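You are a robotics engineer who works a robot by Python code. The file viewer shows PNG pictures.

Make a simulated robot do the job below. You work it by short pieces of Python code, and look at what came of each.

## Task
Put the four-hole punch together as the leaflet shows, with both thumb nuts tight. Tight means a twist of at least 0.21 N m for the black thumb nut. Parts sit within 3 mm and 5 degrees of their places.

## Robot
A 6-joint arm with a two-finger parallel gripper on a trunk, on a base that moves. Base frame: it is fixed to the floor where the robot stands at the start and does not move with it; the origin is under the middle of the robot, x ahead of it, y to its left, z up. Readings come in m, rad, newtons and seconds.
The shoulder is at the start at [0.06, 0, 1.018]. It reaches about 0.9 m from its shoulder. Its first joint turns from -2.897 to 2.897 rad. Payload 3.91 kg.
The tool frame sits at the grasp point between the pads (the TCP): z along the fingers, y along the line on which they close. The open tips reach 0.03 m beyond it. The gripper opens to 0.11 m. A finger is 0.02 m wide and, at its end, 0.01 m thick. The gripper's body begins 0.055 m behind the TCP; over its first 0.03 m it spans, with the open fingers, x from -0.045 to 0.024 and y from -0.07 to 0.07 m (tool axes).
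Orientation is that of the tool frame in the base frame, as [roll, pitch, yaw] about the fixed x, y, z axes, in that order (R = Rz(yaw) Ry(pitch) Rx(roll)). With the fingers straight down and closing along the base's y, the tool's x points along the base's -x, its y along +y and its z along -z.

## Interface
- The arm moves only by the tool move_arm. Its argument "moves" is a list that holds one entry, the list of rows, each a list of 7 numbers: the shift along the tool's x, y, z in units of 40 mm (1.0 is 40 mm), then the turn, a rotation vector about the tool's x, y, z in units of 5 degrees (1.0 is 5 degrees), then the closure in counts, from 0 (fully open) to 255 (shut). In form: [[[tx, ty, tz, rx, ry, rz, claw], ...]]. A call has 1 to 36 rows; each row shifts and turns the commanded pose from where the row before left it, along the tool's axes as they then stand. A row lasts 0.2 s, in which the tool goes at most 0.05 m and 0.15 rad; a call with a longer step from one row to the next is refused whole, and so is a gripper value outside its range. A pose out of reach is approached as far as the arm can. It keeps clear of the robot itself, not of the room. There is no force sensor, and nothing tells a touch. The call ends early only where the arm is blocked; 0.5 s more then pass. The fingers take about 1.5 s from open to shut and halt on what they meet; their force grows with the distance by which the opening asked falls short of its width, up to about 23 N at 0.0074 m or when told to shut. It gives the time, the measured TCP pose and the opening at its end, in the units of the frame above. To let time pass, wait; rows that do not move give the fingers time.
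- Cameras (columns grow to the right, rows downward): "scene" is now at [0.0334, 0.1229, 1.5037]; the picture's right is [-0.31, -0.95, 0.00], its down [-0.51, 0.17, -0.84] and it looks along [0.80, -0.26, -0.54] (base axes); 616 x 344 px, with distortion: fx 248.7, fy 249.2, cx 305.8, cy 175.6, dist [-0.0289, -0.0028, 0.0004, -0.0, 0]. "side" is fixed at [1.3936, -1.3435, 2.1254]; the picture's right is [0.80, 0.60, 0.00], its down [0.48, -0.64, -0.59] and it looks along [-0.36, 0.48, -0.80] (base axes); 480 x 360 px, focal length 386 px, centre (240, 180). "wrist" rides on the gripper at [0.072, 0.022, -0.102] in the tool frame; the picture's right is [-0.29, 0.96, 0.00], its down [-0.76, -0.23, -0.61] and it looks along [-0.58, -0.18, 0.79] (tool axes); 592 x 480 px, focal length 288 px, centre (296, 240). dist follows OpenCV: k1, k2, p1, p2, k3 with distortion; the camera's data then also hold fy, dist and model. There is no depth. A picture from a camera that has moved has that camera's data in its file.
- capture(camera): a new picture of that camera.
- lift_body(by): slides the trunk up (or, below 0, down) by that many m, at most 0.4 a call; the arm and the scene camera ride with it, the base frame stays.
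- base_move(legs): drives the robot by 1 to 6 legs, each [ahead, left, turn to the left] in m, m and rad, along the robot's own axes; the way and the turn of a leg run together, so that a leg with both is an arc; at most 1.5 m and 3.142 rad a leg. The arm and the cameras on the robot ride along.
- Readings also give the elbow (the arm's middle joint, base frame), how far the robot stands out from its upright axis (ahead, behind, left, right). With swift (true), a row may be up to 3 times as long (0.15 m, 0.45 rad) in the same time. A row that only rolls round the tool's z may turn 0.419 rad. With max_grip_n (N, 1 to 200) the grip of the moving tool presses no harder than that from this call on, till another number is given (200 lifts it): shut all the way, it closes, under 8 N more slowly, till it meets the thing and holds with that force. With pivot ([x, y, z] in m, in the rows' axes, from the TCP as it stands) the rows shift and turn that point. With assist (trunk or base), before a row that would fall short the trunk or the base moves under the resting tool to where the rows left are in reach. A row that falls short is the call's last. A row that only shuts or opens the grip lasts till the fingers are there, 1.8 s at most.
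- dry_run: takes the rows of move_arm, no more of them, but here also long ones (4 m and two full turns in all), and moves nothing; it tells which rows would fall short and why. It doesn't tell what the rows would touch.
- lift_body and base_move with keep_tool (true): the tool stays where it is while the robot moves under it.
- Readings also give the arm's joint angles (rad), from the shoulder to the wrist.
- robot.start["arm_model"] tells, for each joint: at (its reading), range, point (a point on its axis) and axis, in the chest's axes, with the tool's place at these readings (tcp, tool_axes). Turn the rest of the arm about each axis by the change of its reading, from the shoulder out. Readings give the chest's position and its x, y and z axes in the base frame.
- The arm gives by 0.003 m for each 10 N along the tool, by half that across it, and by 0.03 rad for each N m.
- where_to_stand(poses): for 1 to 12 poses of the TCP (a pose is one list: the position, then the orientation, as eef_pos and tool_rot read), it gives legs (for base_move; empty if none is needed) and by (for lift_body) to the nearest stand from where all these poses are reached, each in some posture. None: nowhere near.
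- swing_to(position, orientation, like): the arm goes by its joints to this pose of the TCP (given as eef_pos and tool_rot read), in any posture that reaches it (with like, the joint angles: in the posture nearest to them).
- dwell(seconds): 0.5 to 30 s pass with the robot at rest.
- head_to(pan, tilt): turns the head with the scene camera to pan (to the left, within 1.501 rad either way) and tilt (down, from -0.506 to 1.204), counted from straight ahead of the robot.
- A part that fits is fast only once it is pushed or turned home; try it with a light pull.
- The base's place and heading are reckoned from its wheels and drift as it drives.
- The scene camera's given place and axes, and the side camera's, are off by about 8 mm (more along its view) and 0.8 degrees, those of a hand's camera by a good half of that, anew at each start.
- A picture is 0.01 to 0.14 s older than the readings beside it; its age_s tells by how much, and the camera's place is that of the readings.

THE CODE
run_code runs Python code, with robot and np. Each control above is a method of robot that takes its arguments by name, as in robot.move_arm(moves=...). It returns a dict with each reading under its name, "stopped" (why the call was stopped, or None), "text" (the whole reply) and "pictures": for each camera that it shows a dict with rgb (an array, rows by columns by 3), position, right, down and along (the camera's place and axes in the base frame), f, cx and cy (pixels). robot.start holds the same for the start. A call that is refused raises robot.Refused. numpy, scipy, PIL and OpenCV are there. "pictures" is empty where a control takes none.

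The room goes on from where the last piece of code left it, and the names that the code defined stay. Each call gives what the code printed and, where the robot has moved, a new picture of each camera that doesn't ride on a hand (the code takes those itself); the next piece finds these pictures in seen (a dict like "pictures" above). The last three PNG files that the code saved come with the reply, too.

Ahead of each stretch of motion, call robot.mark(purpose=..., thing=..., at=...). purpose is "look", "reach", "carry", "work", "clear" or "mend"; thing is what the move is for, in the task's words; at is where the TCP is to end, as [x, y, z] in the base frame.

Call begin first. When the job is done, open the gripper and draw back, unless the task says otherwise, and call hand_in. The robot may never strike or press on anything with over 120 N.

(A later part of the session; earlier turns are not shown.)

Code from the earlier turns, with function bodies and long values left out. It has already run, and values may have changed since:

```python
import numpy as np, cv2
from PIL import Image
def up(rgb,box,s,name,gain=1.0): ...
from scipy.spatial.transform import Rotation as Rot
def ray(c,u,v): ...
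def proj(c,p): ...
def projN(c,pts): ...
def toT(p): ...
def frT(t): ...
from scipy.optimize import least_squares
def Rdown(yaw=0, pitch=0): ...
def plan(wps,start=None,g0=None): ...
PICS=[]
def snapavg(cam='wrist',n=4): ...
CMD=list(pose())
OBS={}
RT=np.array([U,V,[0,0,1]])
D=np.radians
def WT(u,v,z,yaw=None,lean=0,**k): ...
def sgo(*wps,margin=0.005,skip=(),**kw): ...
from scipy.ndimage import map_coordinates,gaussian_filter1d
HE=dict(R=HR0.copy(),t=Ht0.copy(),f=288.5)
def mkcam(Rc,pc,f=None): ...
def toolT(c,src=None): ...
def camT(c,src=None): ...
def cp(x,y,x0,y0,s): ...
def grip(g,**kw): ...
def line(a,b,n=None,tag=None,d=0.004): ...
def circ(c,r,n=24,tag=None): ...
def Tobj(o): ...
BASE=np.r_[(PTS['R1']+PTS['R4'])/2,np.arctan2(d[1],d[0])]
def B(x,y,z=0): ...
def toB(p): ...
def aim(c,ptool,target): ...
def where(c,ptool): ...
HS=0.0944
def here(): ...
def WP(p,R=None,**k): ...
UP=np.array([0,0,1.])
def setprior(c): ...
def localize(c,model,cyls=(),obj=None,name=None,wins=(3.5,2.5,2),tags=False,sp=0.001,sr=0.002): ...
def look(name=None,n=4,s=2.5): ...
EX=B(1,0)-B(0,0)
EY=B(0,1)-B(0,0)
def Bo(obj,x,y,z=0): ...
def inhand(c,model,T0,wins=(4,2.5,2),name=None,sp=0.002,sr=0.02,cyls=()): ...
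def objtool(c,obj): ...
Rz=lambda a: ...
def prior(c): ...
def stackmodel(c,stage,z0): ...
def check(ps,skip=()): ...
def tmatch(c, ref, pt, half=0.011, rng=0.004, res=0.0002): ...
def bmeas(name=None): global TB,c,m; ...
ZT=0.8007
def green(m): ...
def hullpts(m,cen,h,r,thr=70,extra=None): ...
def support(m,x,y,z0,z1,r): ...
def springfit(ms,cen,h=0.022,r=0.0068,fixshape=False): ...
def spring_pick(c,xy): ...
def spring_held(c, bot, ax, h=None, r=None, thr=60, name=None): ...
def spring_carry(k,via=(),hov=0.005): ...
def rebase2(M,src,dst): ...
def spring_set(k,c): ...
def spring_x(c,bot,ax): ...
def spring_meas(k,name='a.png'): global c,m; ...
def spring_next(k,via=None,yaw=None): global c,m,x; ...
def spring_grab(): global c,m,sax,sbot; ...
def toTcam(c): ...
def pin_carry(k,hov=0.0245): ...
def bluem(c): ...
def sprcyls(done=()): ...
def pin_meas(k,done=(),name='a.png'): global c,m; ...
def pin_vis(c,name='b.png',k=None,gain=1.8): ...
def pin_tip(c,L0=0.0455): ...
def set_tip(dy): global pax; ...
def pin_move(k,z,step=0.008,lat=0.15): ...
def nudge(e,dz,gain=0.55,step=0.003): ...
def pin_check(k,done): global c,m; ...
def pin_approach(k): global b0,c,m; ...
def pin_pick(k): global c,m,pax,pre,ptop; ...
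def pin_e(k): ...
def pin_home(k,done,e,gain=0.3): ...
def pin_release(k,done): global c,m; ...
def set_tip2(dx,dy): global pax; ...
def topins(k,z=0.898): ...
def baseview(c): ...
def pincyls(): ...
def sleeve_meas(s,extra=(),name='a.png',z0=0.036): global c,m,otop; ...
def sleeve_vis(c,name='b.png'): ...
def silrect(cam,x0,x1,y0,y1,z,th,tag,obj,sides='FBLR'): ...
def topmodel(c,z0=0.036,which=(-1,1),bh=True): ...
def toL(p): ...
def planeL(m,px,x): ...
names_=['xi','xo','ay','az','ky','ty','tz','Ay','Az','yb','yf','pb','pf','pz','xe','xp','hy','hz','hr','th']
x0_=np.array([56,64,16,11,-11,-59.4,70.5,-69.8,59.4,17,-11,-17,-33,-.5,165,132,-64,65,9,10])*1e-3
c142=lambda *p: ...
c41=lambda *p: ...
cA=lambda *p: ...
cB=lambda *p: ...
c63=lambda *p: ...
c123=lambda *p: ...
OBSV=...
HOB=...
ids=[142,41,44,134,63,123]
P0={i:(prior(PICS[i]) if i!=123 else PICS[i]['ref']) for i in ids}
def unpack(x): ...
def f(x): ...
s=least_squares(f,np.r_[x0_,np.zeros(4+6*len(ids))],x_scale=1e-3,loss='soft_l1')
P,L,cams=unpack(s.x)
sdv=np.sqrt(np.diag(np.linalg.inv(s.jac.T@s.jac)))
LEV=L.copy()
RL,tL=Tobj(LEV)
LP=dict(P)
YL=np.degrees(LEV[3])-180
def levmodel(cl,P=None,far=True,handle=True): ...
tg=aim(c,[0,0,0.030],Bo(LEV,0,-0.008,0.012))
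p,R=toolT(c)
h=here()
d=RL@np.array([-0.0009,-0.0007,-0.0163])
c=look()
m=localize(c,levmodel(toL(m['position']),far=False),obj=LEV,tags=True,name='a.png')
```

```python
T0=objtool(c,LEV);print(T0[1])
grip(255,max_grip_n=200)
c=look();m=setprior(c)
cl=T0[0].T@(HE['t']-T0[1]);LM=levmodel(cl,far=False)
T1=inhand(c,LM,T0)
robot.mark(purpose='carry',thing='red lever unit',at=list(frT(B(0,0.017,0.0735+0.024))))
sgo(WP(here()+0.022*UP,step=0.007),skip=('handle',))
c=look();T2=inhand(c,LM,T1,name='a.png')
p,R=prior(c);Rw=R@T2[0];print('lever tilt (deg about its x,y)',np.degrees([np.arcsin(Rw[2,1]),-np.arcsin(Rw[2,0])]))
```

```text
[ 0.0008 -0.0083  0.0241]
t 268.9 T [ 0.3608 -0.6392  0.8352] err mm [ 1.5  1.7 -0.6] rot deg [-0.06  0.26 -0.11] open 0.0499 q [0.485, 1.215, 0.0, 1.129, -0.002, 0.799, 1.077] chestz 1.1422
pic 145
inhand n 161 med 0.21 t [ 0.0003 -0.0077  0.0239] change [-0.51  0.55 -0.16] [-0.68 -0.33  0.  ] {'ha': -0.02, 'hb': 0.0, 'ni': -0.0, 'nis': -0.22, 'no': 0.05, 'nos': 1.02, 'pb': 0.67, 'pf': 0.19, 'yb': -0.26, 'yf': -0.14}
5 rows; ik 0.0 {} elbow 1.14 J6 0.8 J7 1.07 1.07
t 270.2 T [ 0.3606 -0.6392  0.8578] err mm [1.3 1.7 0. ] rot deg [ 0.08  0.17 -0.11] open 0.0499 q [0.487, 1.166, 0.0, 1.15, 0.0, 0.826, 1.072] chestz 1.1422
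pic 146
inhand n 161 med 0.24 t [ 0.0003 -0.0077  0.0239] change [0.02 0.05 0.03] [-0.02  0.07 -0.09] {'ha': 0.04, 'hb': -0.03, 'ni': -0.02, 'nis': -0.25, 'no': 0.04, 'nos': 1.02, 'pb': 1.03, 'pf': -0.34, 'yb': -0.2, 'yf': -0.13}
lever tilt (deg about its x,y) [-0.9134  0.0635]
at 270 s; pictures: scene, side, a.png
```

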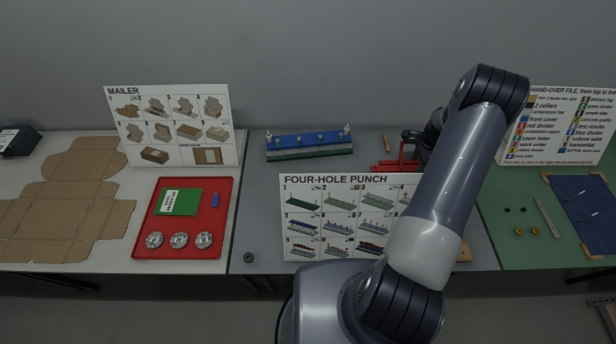

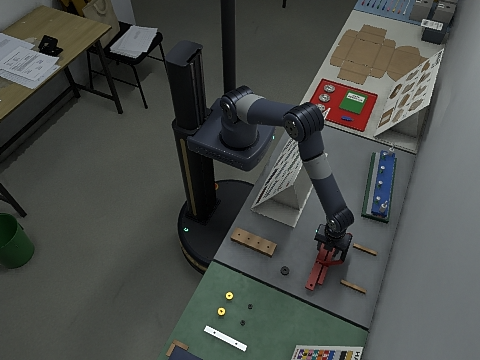

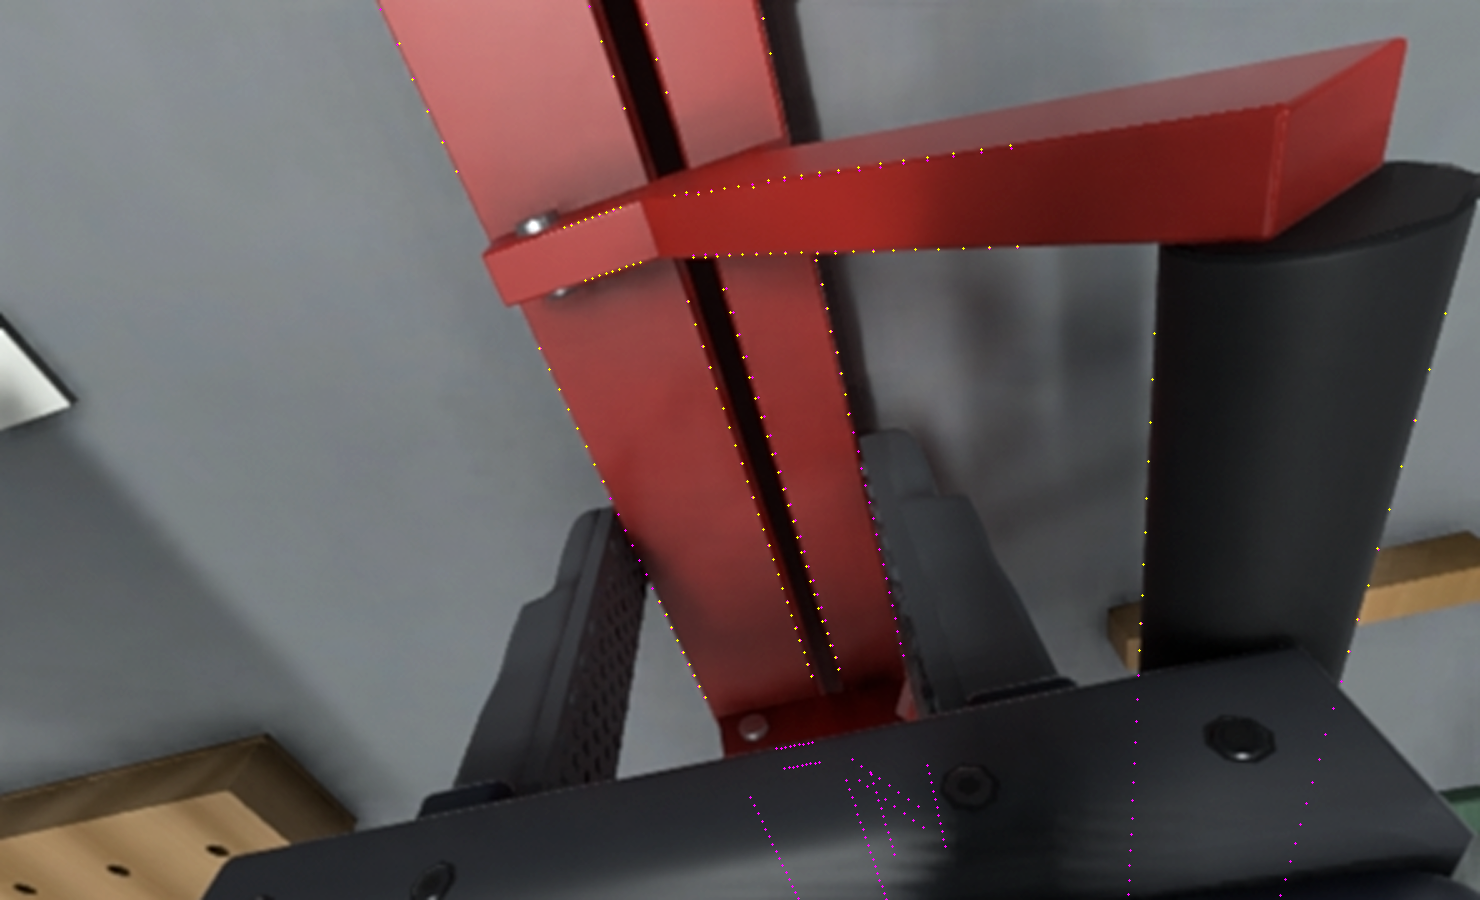

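```python
print('in-hand rotvec deg',np.degrees(Rot.from_matrix(T2[0]@np.diag([1.,-1,-1]).T).as_rotvec()),np.degrees(Rot.from_matrix(T0[0]@np.diag([1.,-1,-1]).T).as_rotvec()))
def strip(m,x0=-.175,x1=.175,y0=-.045,y1=-.005,res=0.0002,z=0.008):
    X,Y=np.meshgrid(np.arange(x0,x1,res),np.arange(y1,y0,-res));Rb,tb=Tobj(BASE)
    Pw=np.c_[X.ravel(),Y.ravel(),np.full(X.size,z)]@Rb.T+tb;u,v=projN(m,Pw)
    return cv2.remap(m['rgb'],u.reshape(X.shape).astype(np.float32),v.reshape(X.shape).astype(np.float32),cv2.INTER_CUBIC)
REF={}
for i in (109,110,111,117,118,124,131,138):
    c_=dict(PICS[i]);localize(c_,topmodel(c_),pincyls());REF[i]=camT(c_)
Image.fromarray(np.vstack([np.clip(strip(REF[i])*1.4,0,255).astype(np.uint8) for i in REF])).save('a.png')
```

```text
in-hand rotvec deg [-0.9947 -0.185  -0.1149] [-0.2899  0.077  -0.033 ]
loc 109 n 405 med 0.1 tool [ 0.4456 -0.2052  0.9466] d prior [-0.89  0.43 -0.34] [0.01 0.03 0.06] sd [0.11 0.18 0.11] act-cmd [ 2.51  1.78 -1.34]
loc 110 n 402 med 0.12 tool [ 0.4452 -0.206   0.9197] d prior [ 1.07 -0.07  0.09] [-0.    0.05  0.04] sd [0.08 0.15 0.09] act-cmd [ 2.13  1.03 -1.41]
loc 111 n 387 med 0.14 tool [ 0.4448 -0.2066  0.9058] d prior [ 0.47 -0.15  0.32] [0.02 0.03 0.04] sd [0.07 0.14 0.09] act-cmd [ 1.78  0.27 -0.07]
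loc 117 n 307 med 0.08 tool [ 0.4583 -0.2847  0.9219] d prior [ 1.15 -0.04  0.45] [0.01 0.   0.07] sd [0.15 0.24 0.14] act-cmd [ 2.29  1.3  -0.12]
loc 118 n 290 med 0.08 tool [ 0.4569 -0.2852  0.906 ] d prior [ 0.49 -0.1   0.78] [0.02 0.06 0.06] sd [0.13 0.22 0.13] act-cmd [1.42 0.76 0.79]
loc 124 n 197 med 0.07 tool [ 0.4686 -0.3634  0.9191] d prior [0.49 0.07 0.13] [-0.01  0.03  0.05] sd [0.16 0.24 0.22] act-cmd [ 1.95  1.42 -0.58]
loc 131 n 233 med 0.08 tool [ 0.4562 -0.0925  0.9475] d prior [ 1.17  0.64 -1.26] [ 0.06  0.02 -0.01] sd [0.18 0.17 0.32] act-cmd [ 2.4   1.48 -2.68]
loc 138 n 150 med 0.07 tool [ 0.4971 -0.3892  0.9464] d prior [ 0.57  0.   -0.83] [-0.03 -0.01  0.02] sd [0.19 0.19 0.28] act-cmd [ 2.    1.32 -1.51]
at 270 s; pictures: a.png
```

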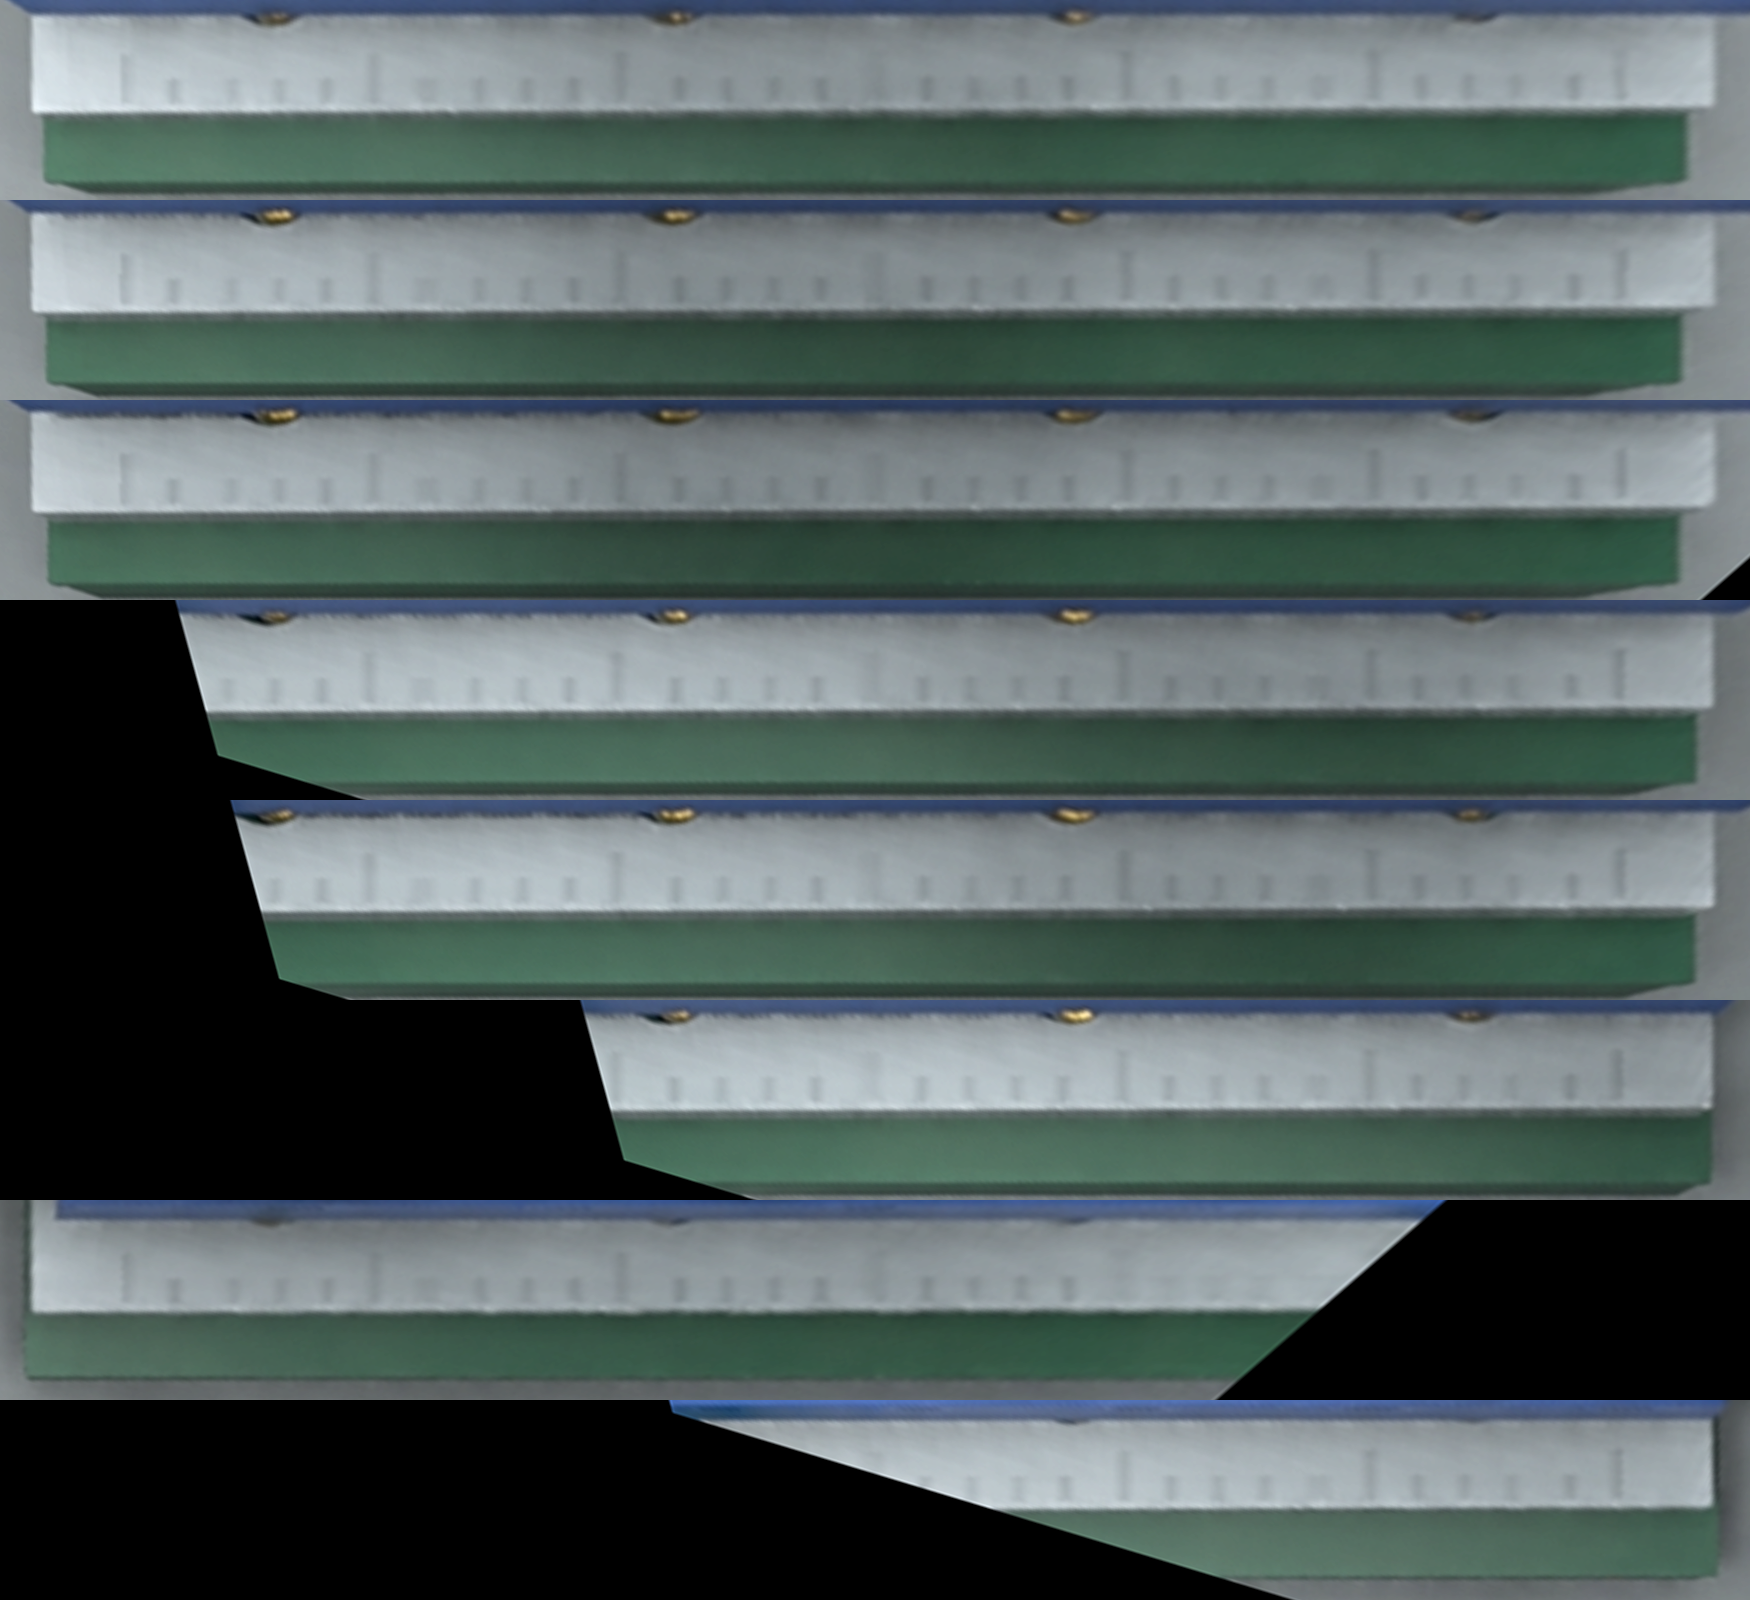

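```python
from scipy.spatial import cKDTree
TLV=(Rot.from_rotvec(np.radians([-0.25,0.0,-0.06])).as_matrix()@np.diag([1.,-1,-1]),np.array([0.0005,-0.0079,0.0240]))
levpts=np.array([[x,y,z] for x in np.linspace(-.165,.165,34) for y in(-.033,0,.017) for z in(-.01,0)]+[[x,-.0655+a,.0686+b] for x in np.linspace(-.063,.063,14) for a,b in((-.009,0),(0,.009),(0,-.009))])
trees={k:cKDTree(v) for k,v in OBS.items() if k!='handle'}
def levclear(ps):
    best={k:9 for k in trees}
    for p,R,g in ps:
        Pw=(levpts@TLV[0].T+TLV[1])@(RT@R).T+toT(p)
        for k,t in trees.items():best[k]=min(best[k],t.query(Pw)[0].min())
    print({k:round(v,3) for k,v in best.items()})
Rb,tb=Tobj(BASE)
Rfin=Rb@TLV[0].T            # tool orientation (table frame) that lays the lever along the base
def levpose(hb):return B(0,0.025,hb+LP['th'])-Rfin@TLV[1]
COFF=np.array([0.0018,0.0012,-0.002]);tgt=levpose(HS+0.006)-COFF;print(tgt)
h=here();Rt=RT.T@Rfin
wp=[WT(h[0]+0.002,h[1],0.945,YL+3,r=0.03,step=0.022,rstep=0.11),WT(0.375,-0.53,0.975,-25,r=0.05,step=0.03,rstep=0.125),WT(0.39,-0.39,0.975,45,r=0.05,step=0.03,rstep=0.125),WP([tgt[0],tgt[1],0.972],Rt,r=0.008,step=0.025,rstep=0.11),WP(tgt,step=0.008)]
ps=plan(wp);check(ps,skip=('handle',));levclear(ps[:-3]);print(len(ps))
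```

```text
[ 0.4662 -0.2433  0.9557]
33 rows; ik 0.0 {} elbow 0.87 J6 0.84 J7 -1.47 1.07
{'leaf': np.float64(0.021), 'mailer': np.float64(0.119), 'wall': np.float64(0.036), 'stud': np.float64(0.025)}
33
at 270 s; pictures: none, as the robot has not moved
```

```python
wp=[WT(h[0]+0.008,h[1],0.945,YL+3,r=0.03,step=0.022,rstep=0.11),WT(0.383,-0.55,0.975,-20,r=0.05,step=0.03,rstep=0.125),WT(0.395,-0.40,0.975,48,r=0.05,step=0.03,rstep=0.125),WP([tgt[0],tgt[1],0.972],Rt,r=0.008,step=0.025,rstep=0.11),WP(tgt,step=0.008)]
ps=plan(wp);levclear(ps[:-3])
OBS.pop('handle')
sgo(*wp)
c=look('a.png');T3=inhand(c,LM,T2)
```

```text
{'leaf': np.float64(0.03), 'mailer': np.float64(0.121), 'wall': np.float64(0.03), 'stud': np.float64(0.026)}
33 rows; ik 0.0 {} elbow 0.87 J6 0.84 J7 -1.47 1.07
t 277.8 T [ 0.4678 -0.2428  0.9558] err mm [1.6 0.4 0.1] rot deg [-0.23 -0.03 -0.21] open 0.0499 q [-0.23, 1.129, 0.0, 0.86, -0.002, 1.148, -1.464] chestz 1.142
pic 147
inhand n 162 med 0.23 t [ 0.0001 -0.0076  0.024 ] change [-0.21  0.11  0.04] [ 0.01 -0.18 -0.07] {'ha': 0.08, 'hb': 0.06, 'ni': -0.09, 'nis': 0.01, 'no': -0.03, 'nos': 1.14, 'pb': 0.65, 'pf': -1.49, 'yb': -0.1, 'yf': -0.1}
at 278 s; pictures: scene, side, a.png
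```

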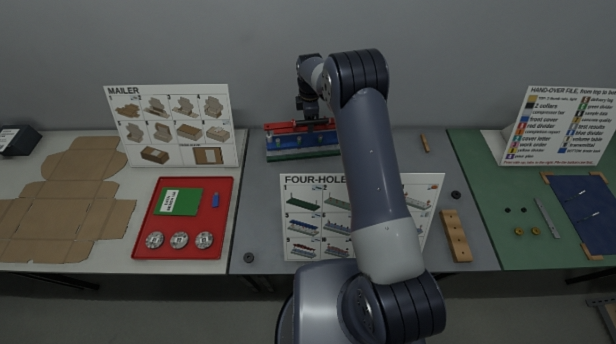

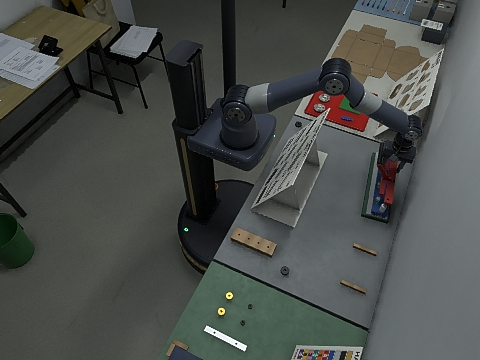

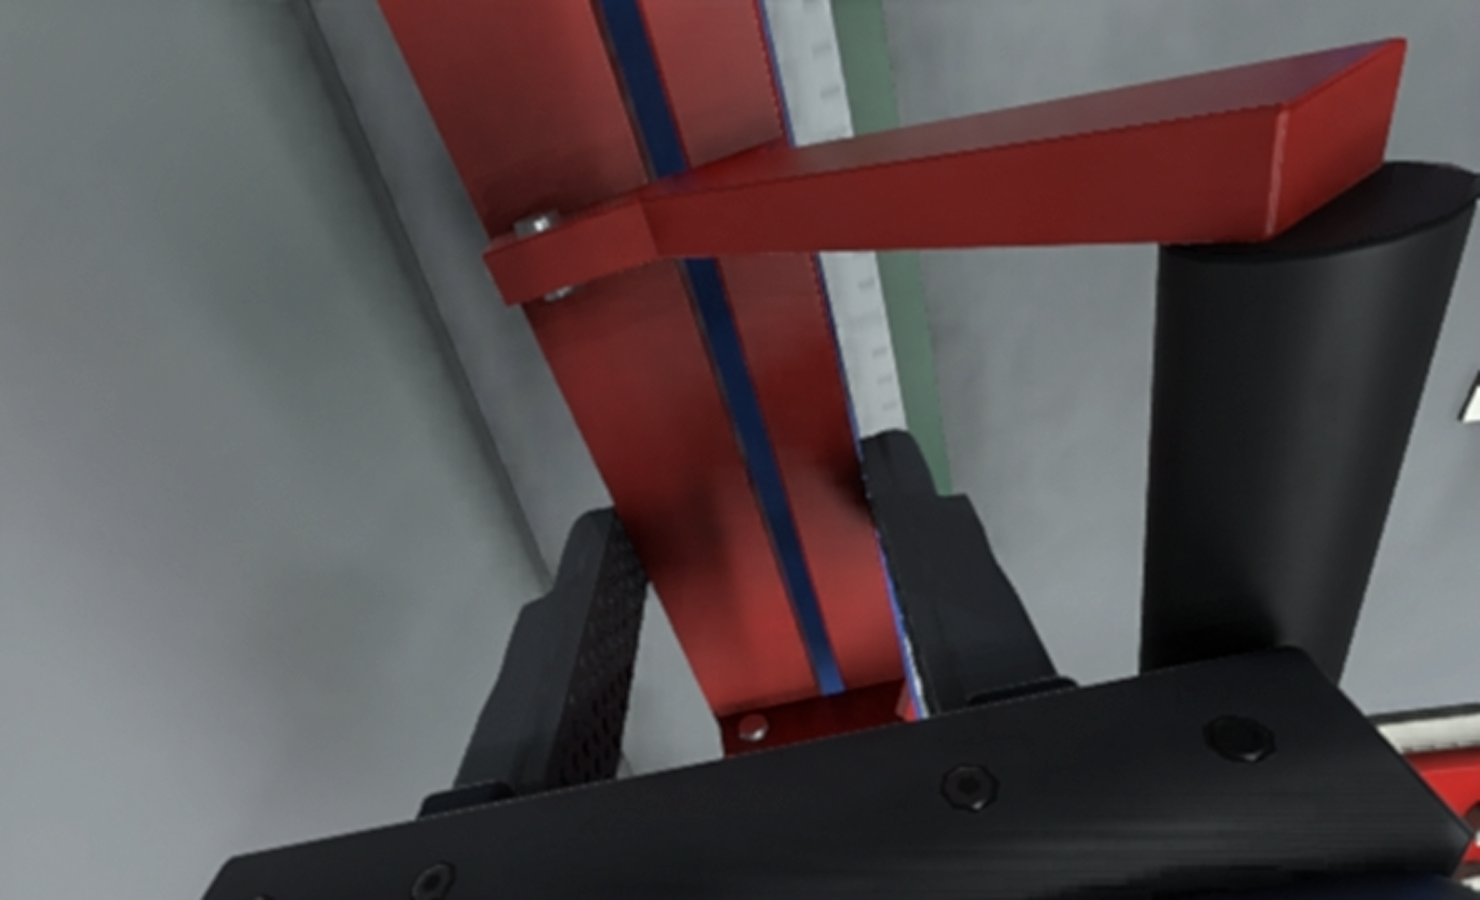

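```python
def markprof(m,x0,x1,res=0.0001):
    I=strip(m,x0,x1,-0.0245,-0.0212,res).astype(float).mean((0,2));return I/gaussian_filter1d(I,35,mode='nearest')-1
XR=np.arange(-.06,.11,0.0001)
refs={i:markprof(REF[i],-.06,.11)[:len(XR)] for i in (109,110,111,117,118,124)}
def markshift(pr,ref,w):
    ss=np.arange(-30,31);sc_=[np.sum(np.roll(pr,-k)[w]*ref[w]) for k in ss];return ss[int(np.argmax(sc_))]*0.0001
W_=((XR>0.0)&(XR<0.043))|((XR>0.064)&(XR<0.083))
print({i:round(markshift(refs[i],refs[110],W_)*1e3,2) for i in refs})
MREF=np.mean([np.roll(refs[i],-int(round(markshift(refs[i],refs[110],W_)/0.0001))-3) for i in refs],0)   # midway between the two groups
def edgeprof(m,xs,y0,z):
    out=[]
    for x in xs:
        ys=np.arange(y0-.003,y0+.003,0.00005);I=0
        for dx in(-.002,0,.002):
            u,v=projN(m,np.array([B(x+dx,y,z) for y in ys]));I=I+cv2.remap(m['rgb'].astype(np.float32),u[None].astype(np.float32),v[None].astype(np.float32),cv2.INTER_CUBIC)[0]
        g=np.linalg.norm(np.gradient(gaussian_filter1d(I,5,axis=0,mode='nearest'),axis=0),axis=1);out.append(ys[g.argmax()])
    return np.array(out)
xs=np.array([-.1,-.05,0,.05]);print('grey edge 131',edgeprof(REF[131],xs,-.027,.008)*1e3,'138',edgeprof(REF[138],np.array([0.03,.06,.1,.14]),-.027,.008)*1e3,'110',edgeprof(REF[110],np.array([-.1,0,.05,.1]),-.027,.008)*1e3)
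def lev_meas(c,name='b.png'):
    c['ref']=prior(c)
    for it in range(3):
        m=camT(c);xs=np.r_[np.arange(-.03,.044,.006),0.066,0.072,0.078]
        eb=edgeprof(m,xs,-.04,0)+.04;pf=np.polyfit(xs,eb,1)
        dx=markshift(markprof(m,-.06,.11)[:len(XR)],MREF,W_);dx1=markshift(markprof(m,-.06,.11)[:len(XR)],MREF,(XR>0)&(XR<.043));dx2=markshift(markprof(m,-.06,.11)[:len(XR)],MREF,(XR>.064)&(XR<.083))
        p,R=c['ref'];Rz_=Rot.from_euler('z',-pf[0]).as_matrix();c['ref']=(tb+Rz_@(p-tb)-dx*EX-pf[1]*EY,Rz_@R)
        if it in(0,2):print('iter',it,'dx',dx*1e3,(dx1*1e3,dx2*1e3),'dy',pf[1]*1e3,'dyaw',np.degrees(pf[0]),'res',(eb-np.polyval(pf,xs)).std()*1e3)
    m=camT(c);print('grey edge',edgeprof(m,np.array([0.,.02,.04,.07]),-.027,.008)*1e3,'act-cmd',(c['ref'][0]-c['cmd'])*1e3)
    es=[toB(where(c,TLV[0]@np.array([s*.15,0,-LP['th']])+TLV[1]))-[s*.15,.025,HS] for s in(-1,1)];print('hole bottoms vs stud tips',es[0]*1e3,es[1]*1e3)
    Image.fromarray(np.vstack([np.clip(strip(mm,-.06,.11,res=0.0001)*1.5,0,255).astype(np.uint8) for mm in(m,REF[110],REF[118])])).save(name)
    return np.array(es)
es=lev_meas(c)
```

```text
{109: np.float64(0.1), 110: np.float64(0.0), 111: np.float64(0.0), 117: np.float64(-0.7), 118: np.float64(-0.5), 124: np.float64(-0.9)}
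grey edge 131 [-27.3  -27.55 -27.05 -27.15] 138 [-26.8  -26.65 -26.5  -26.4 ] 110 [-27.35 -26.95 -26.75 -26.6 ]
code160:2: RuntimeWarning: invalid value encountered in divide
  I=strip(m,x0,x1,-0.0245,-0.0212,res).astype(float).mean((0,2));return I/gaussian_filter1d(I,35,mode='nearest')-1
iter 0 dx 2.5 (np.float64(2.1), np.float64(2.9000000000000004)) dy -0.6332441602504889 dyaw 0.16212494920727755 res 1.5298350646191072
iter 2 dx -0.1 (np.float64(-0.5), np.float64(0.30000000000000004)) dy -0.170905650528435 dyaw 0.3867446424786983 res 1.6071475918019908
grey edge [-26.8  -24.75 -29.25 -27.25] act-cmd [ 2.734   2.7938 -1.1299]
hole bottoms vs stud tips [-1.2171  3.3141  6.3974] [-1.2521 -1.1721  7.3189]
at 278 s; pictures: b.png
```

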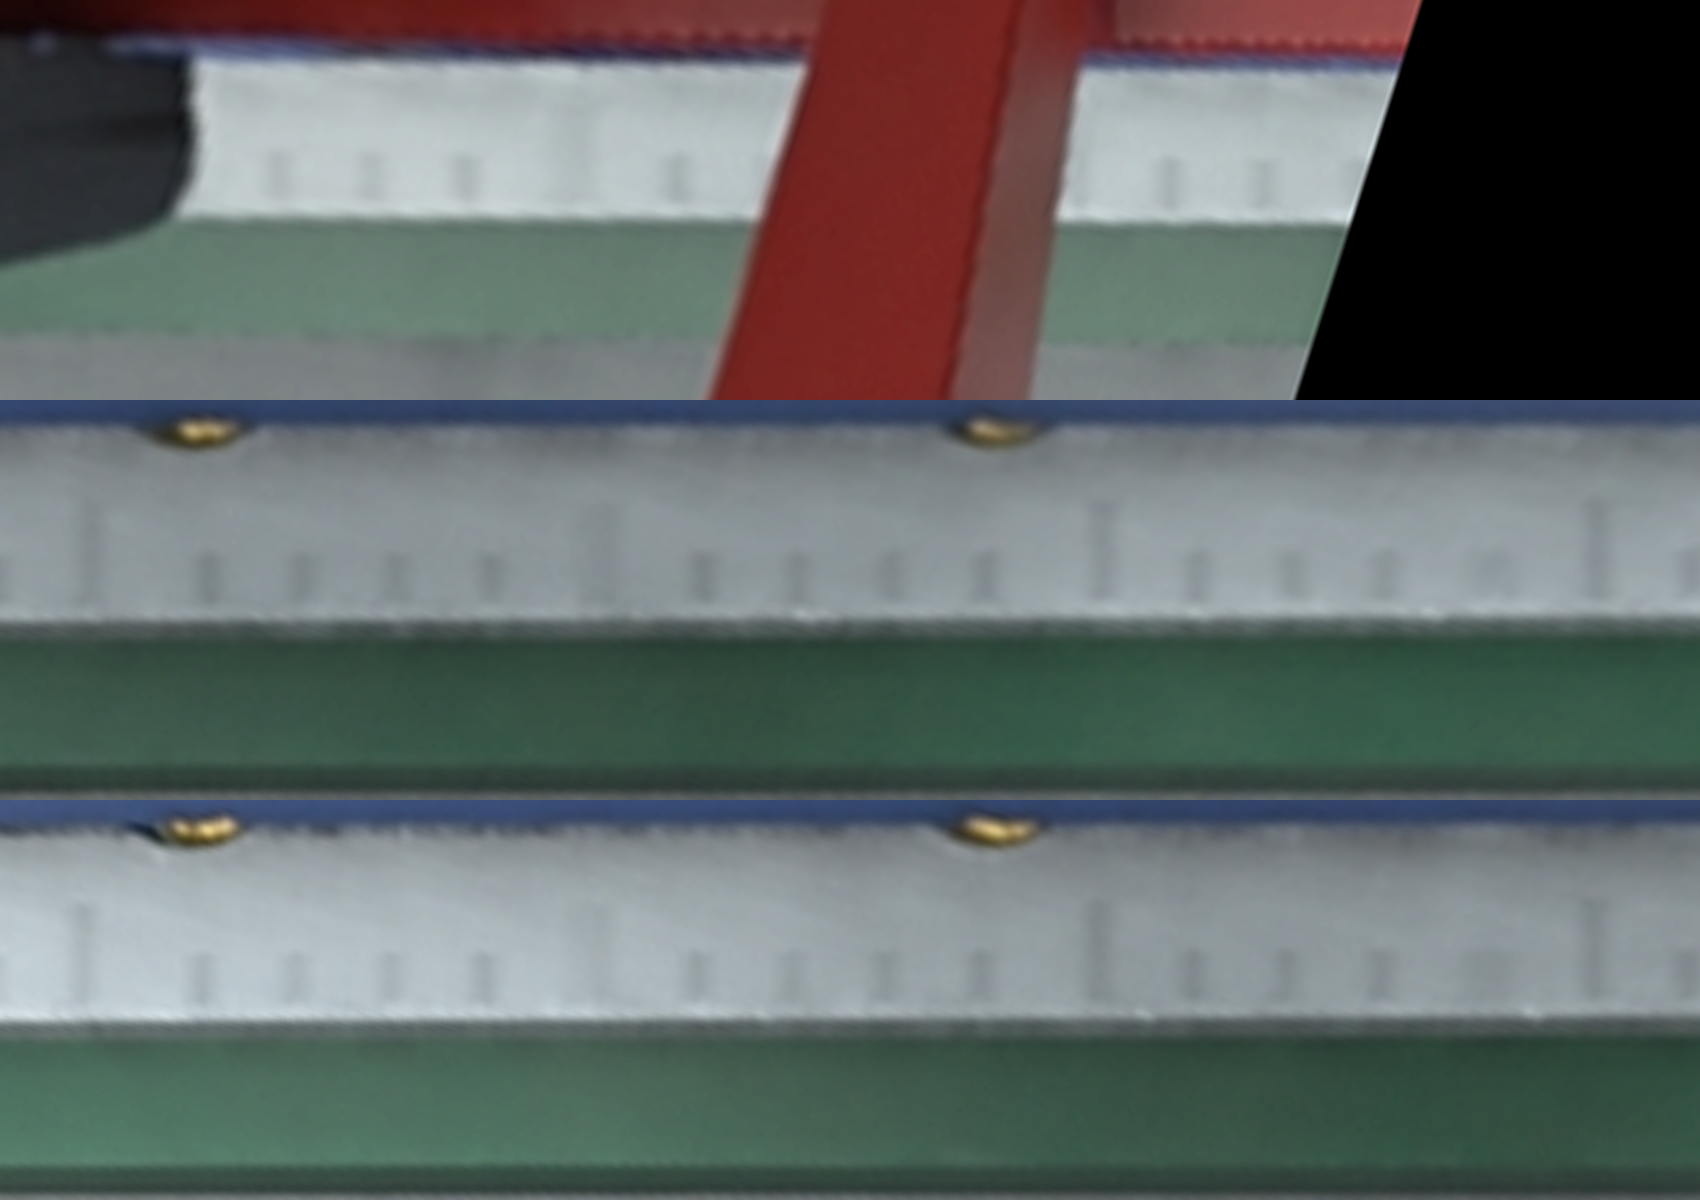

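```python
def markx(m,x_exp,half=0.0035):
    xs=np.arange(-half,half,0.0001);I=strip(m,x_exp-half,x_exp+half-1e-7,-0.0245,-0.0212,0.0001).astype(float).mean((0,2))[:len(xs)];xs=xs[:len(I)]
    base=np.polyval(np.polyfit(np.r_[xs[:10],xs[-10:]],np.r_[I[:10],I[-10:]],1),xs);d=np.clip(base-I,0,None);d=np.clip(d-0.3*d.max(),0,None)
    return x_exp+(d*xs).sum()/d.sum()
MK=[-0.0298,-0.0203,-0.011,0.0102,0.0597,0.069]
tab={i:np.array([markx(REF[i],x) for x in MK]) for i in (109,110,111,117,118,124)}
for i in tab:print(i,(tab[i]*1e3).round(2))
MK=np.mean([tab[i] for i in tab],0)
def lev_meas(c,name='b.png',use=slice(None),xs=None):
    c['ref']=prior(c)
    if xs is None:xs=np.r_[np.arange(-.038,.006,.004),0.050,0.054,0.058,0.062,0.066]
    for it in range(3):
        m=camT(c)
        eb=edgeprof(m,xs,-.04,0)+.04;eg=edgeprof(m,xs,-.027,.008)-(-.02698+xs*0.0038);pf=np.polyfit(xs,eb,1);pg=np.polyfit(xs,eg,1)
        dxs=np.array([markx(m,x)-x for x in MK[use]]);dx=np.median(dxs);q=(pf+pg)/2
        p,R=c['ref'];Rz_=Rot.from_euler('z',-q[0]).as_matrix();c['ref']=(tb+Rz_@(p-tb)-dx*EX-q[1]*EY,Rz_@R)
        if it in(0,2):print('iter',it,'dx',(dxs*1e3).round(2),'base dy',round(pf[1]*1e3,2),'yaw',np.degrees(pf[0]).round(2),'res',((eb-np.polyval(pf,xs)).std()*1e3).round(2),'grey dy',round(pg[1]*1e3,2),'yaw',np.degrees(pg[0]).round(2),'res',((eg-np.polyval(pg,xs)).std()*1e3).round(2))
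    m=camT(c);print('act-cmd',(c['ref'][0]-c['cmd'])*1e3,np.degrees(Rot.from_matrix(c['ref'][1]@c['cmdR'].T).as_rotvec()))
    es=[toB(where(c,TLV[0]@np.array([s*.15,0,-LP['th']])+TLV[1]))-[s*.15,.025,HS] for s in(-1,1)];print('hole bottoms vs stud tips',es[0]*1e3,es[1]*1e3)
    Image.fromarray(np.vstack([np.clip(strip(mm,-.06,.11,res=0.0001)*1.5,0,255).astype(np.uint8) for mm in(m,REF[110])])).save(name)
    return np.array(es)
es=lev_meas(c)
sd=snapavg('side',8);up(sd['rgb'],(360,135,420,230),12,'a.png',1.4)
sc=snapavg('scene',8);up(sc['rgb'],(255,100,365,170),12,'c.png',1.6)
```

```text
109 [-29.63 -20.32 -10.81  10.31  59.81  69.07]
110 [-29.82 -20.42 -10.92  10.28  59.69  69.21]
111 [-29.74 -20.35 -10.89  10.36  59.75  69.11]
117 [-30.52 -21.1  -11.69   9.58  59.1   68.55]
118 [-30.45 -20.96 -11.6    9.63  59.26  68.61]
124 [-30.72 -21.32 -11.92   9.29  58.78  68.28]
iter 0 dx [ 0.38  0.3   0.24  0.19 -0.01 -0.03] base dy -1.5 yaw 0.03 res 0.42 grey dy -0.95 yaw -0.0 res 0.03
iter 2 dx [ 0.12  0.08  0.04 -0.09 -0.28 -0.27] base dy -0.25 yaw 0.1 res 0.48 grey dy 0.25 yaw -0.07 res 0.03
act-cmd [ 3.0798  0.9795 -1.1299] [-0.1873  0.0747 -0.3637]
hole bottoms vs stud tips [0.545  2.13   6.3974] [0.5375 0.2262 7.3189]
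pic 148
pic 149
at 278 s; pictures: b.png, a.png, c.png
```

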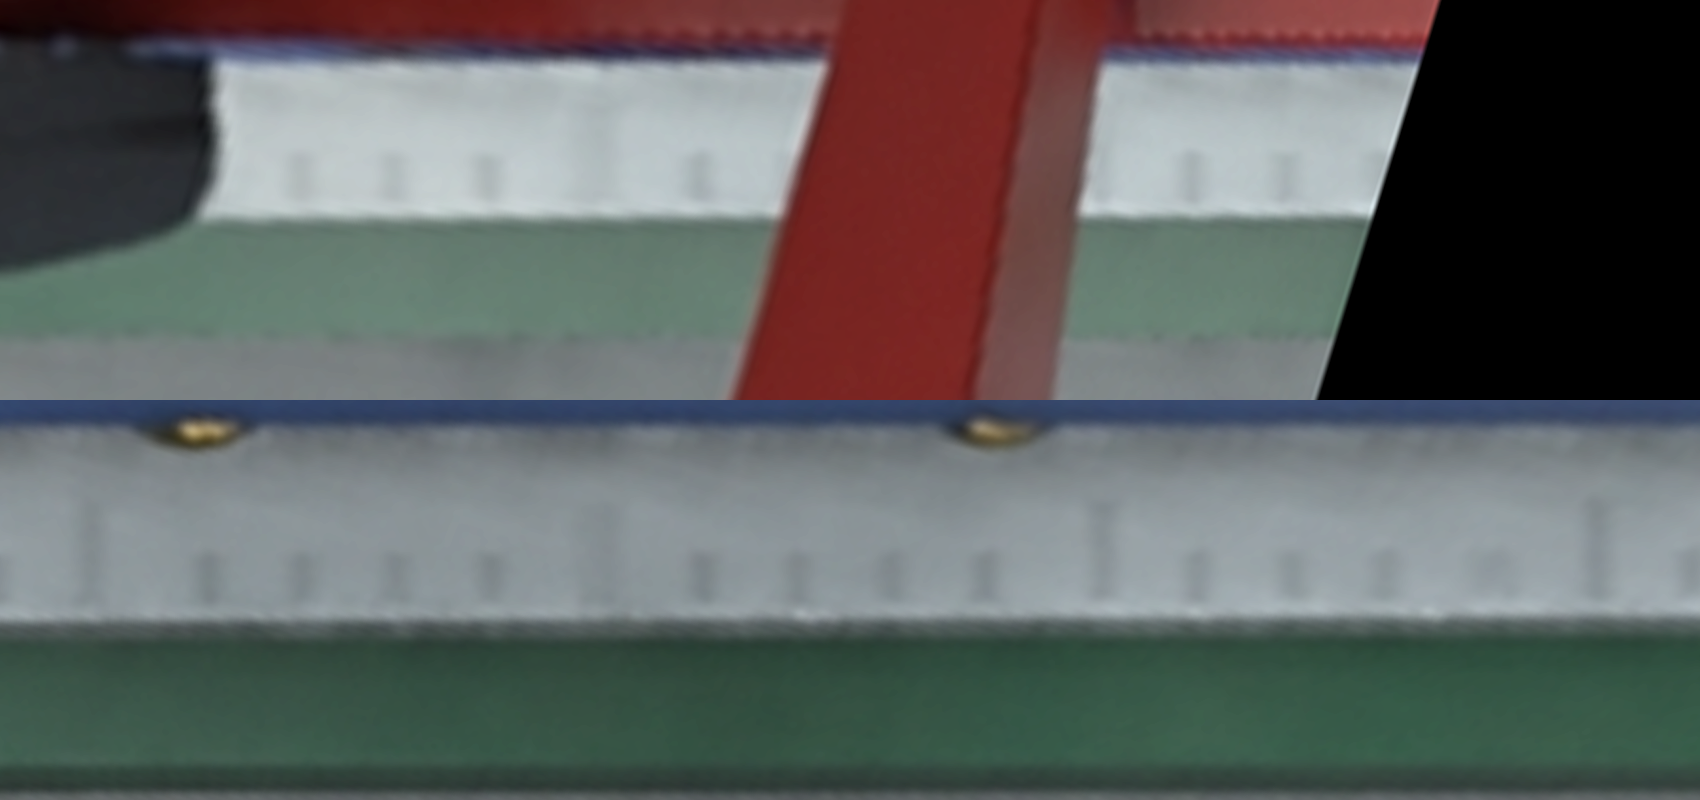

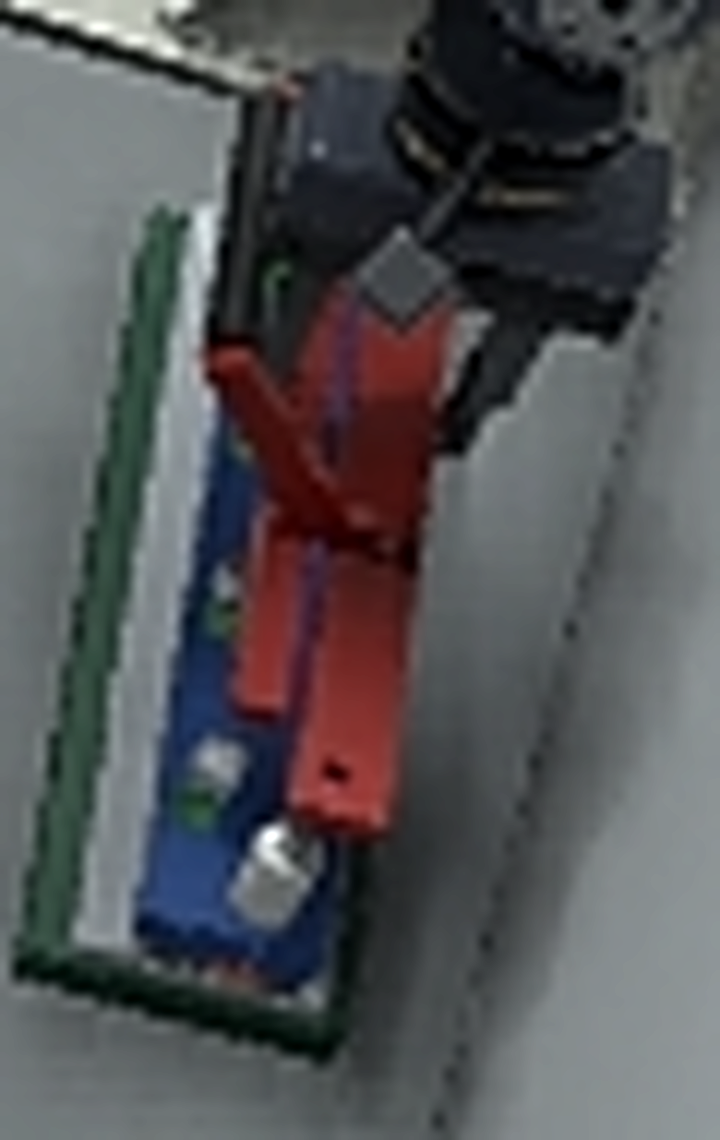

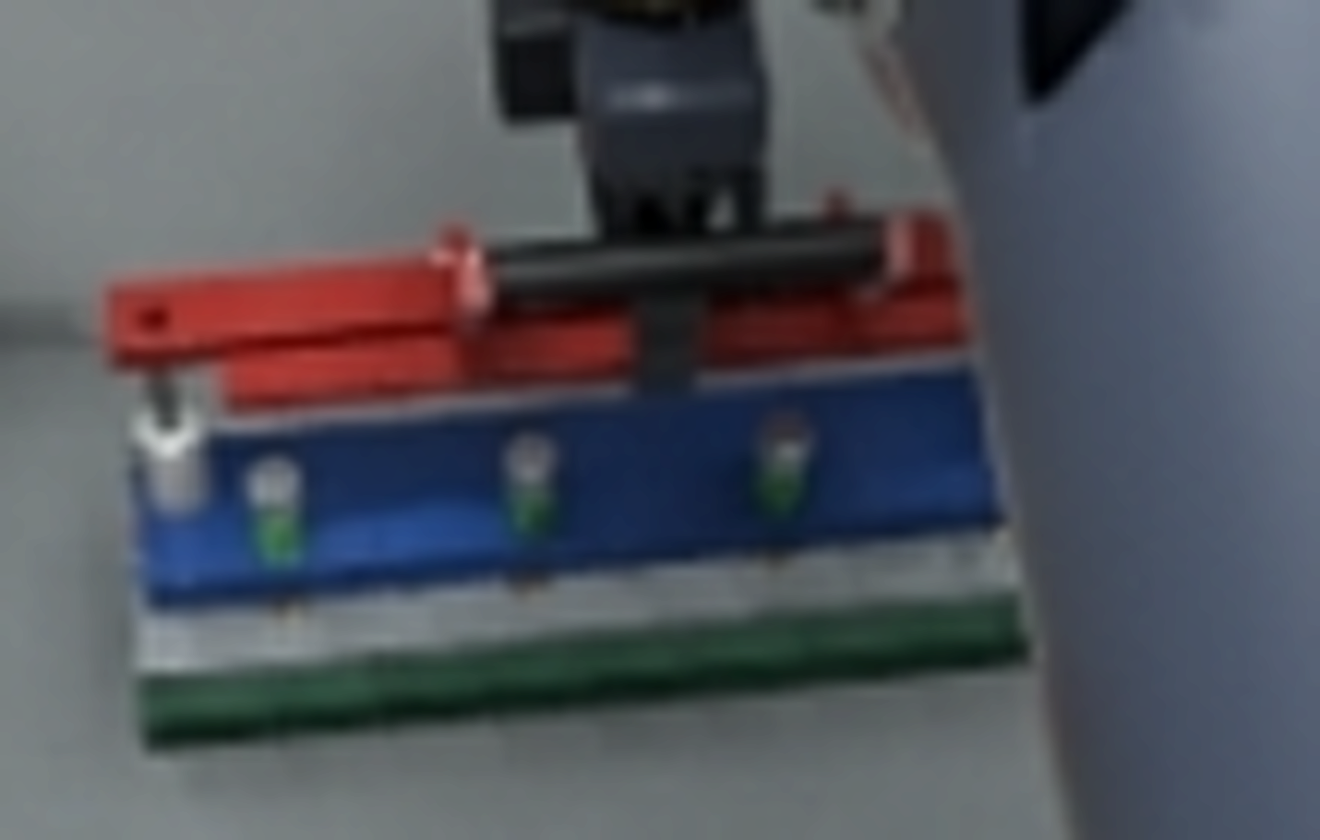

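```python
TLV=(TLV[0],np.array([0.0003,-0.0078,0.0240]))
def lev_meas(c,name='b.png',use=slice(None),xs=None):
    c['ref']=prior(c)
    if xs is None:xs=np.r_[np.arange(-.034,.010,.004),0.052,0.056,0.060,0.064,0.068]
    for it in range(3):
        m=camT(c)
        eg=edgeprof(m,xs,-.027,.008)-(-.02703+xs*0.0038);q=np.polyfit(xs,eg,1)
        dxs=np.array([markx(m,x)-x for x in MK[use]]);dx=np.median(dxs)
        p,R=c['ref'];Rz_=Rot.from_euler('z',-q[0]).as_matrix();c['ref']=(tb+Rz_@(p-tb)-dx*EX-q[1]*EY,Rz_@R)
        if it in(0,):print('iter',it,'dx',(dxs*1e3).round(2),'grey dy',round(q[1]*1e3,2),'yaw',np.degrees(q[0]).round(2),'res',((eg-np.polyval(q,xs)).std()*1e3).round(2))
    m=camT(c);print('act-cmd',(c['ref'][0]-c['cmd'])*1e3,np.degrees(Rot.from_matrix(c['ref'][1]@c['cmdR'].T).as_rotvec()))
    es=[toB(where(c,TLV[0]@np.array([s*.15,0,-LP['th']])+TLV[1]))-[s*.15,.025,HS] for s in(-1,1)];print('hole bottoms vs stud tips',es[0]*1e3,es[1]*1e3)
    Image.fromarray(np.vstack([np.clip(strip(mm,-.06,.11,res=0.0001)*1.5,0,255).astype(np.uint8) for mm in(m,REF[110])])).save(name)
    return np.array(es)
es=lev_meas(c)
def lev_move(es,dz,g=0.6,gy=0.8,step=0.003):
    e=es.mean(0);yaw=(es[1][1]-es[0][1])/0.3;d=-(e[0]*EX+e[1]*EY)*g+dz*UP
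    Rn=Rot.from_euler('z',-yaw*gy).as_matrix()@CMD[1];print('move',d*1e3,np.degrees(-yaw*gy))
    sgo(WP(here()+d,Rn,step=step),skip=('stud',))
lev_move(es,-0.0035);c=look();es=lev_meas(c)
```

```text
iter 0 dx [ 0.38  0.3   0.24  0.19 -0.01 -0.03] grey dy -0.9 yaw -0.02 res 0.03
act-cmd [ 2.7611  0.9993 -1.1299] [-0.1874  0.0745 -0.2486]
hole bottoms vs stud tips [0.2648 1.4176 6.3965] [0.2606 0.1168 7.318 ]
move [-0.4772  0.0949 -3.5   ] 0.19873762109506996
2 rows; ik 0.0 {} elbow 0.88 J6 1.13 J7 -1.47 -1.47
t 278.5 T [ 0.4687 -0.2436  0.9509] err mm [ 2.9 -0.5 -1.3] rot deg [-0.15  0.25  0.05] open 0.0499 q [-0.229, 1.134, 0.0, 0.864, -0.002, 1.141, -1.473] chestz 1.1419
pic 150
iter 0 dx [-0.19 -0.19 -0.17 -0.27 -0.4  -0.44] grey dy -0.44 yaw -0.05 res 0.02
act-cmd [ 2.8133  0.0387 -1.5871] [-0.0875  0.2287  0.0451]
hole bottoms vs stud tips [ 0.9286 -0.4857  2.7352] [0.9257 0.7914 3.0251]
at 279 s; pictures: scene, side, b.png
```

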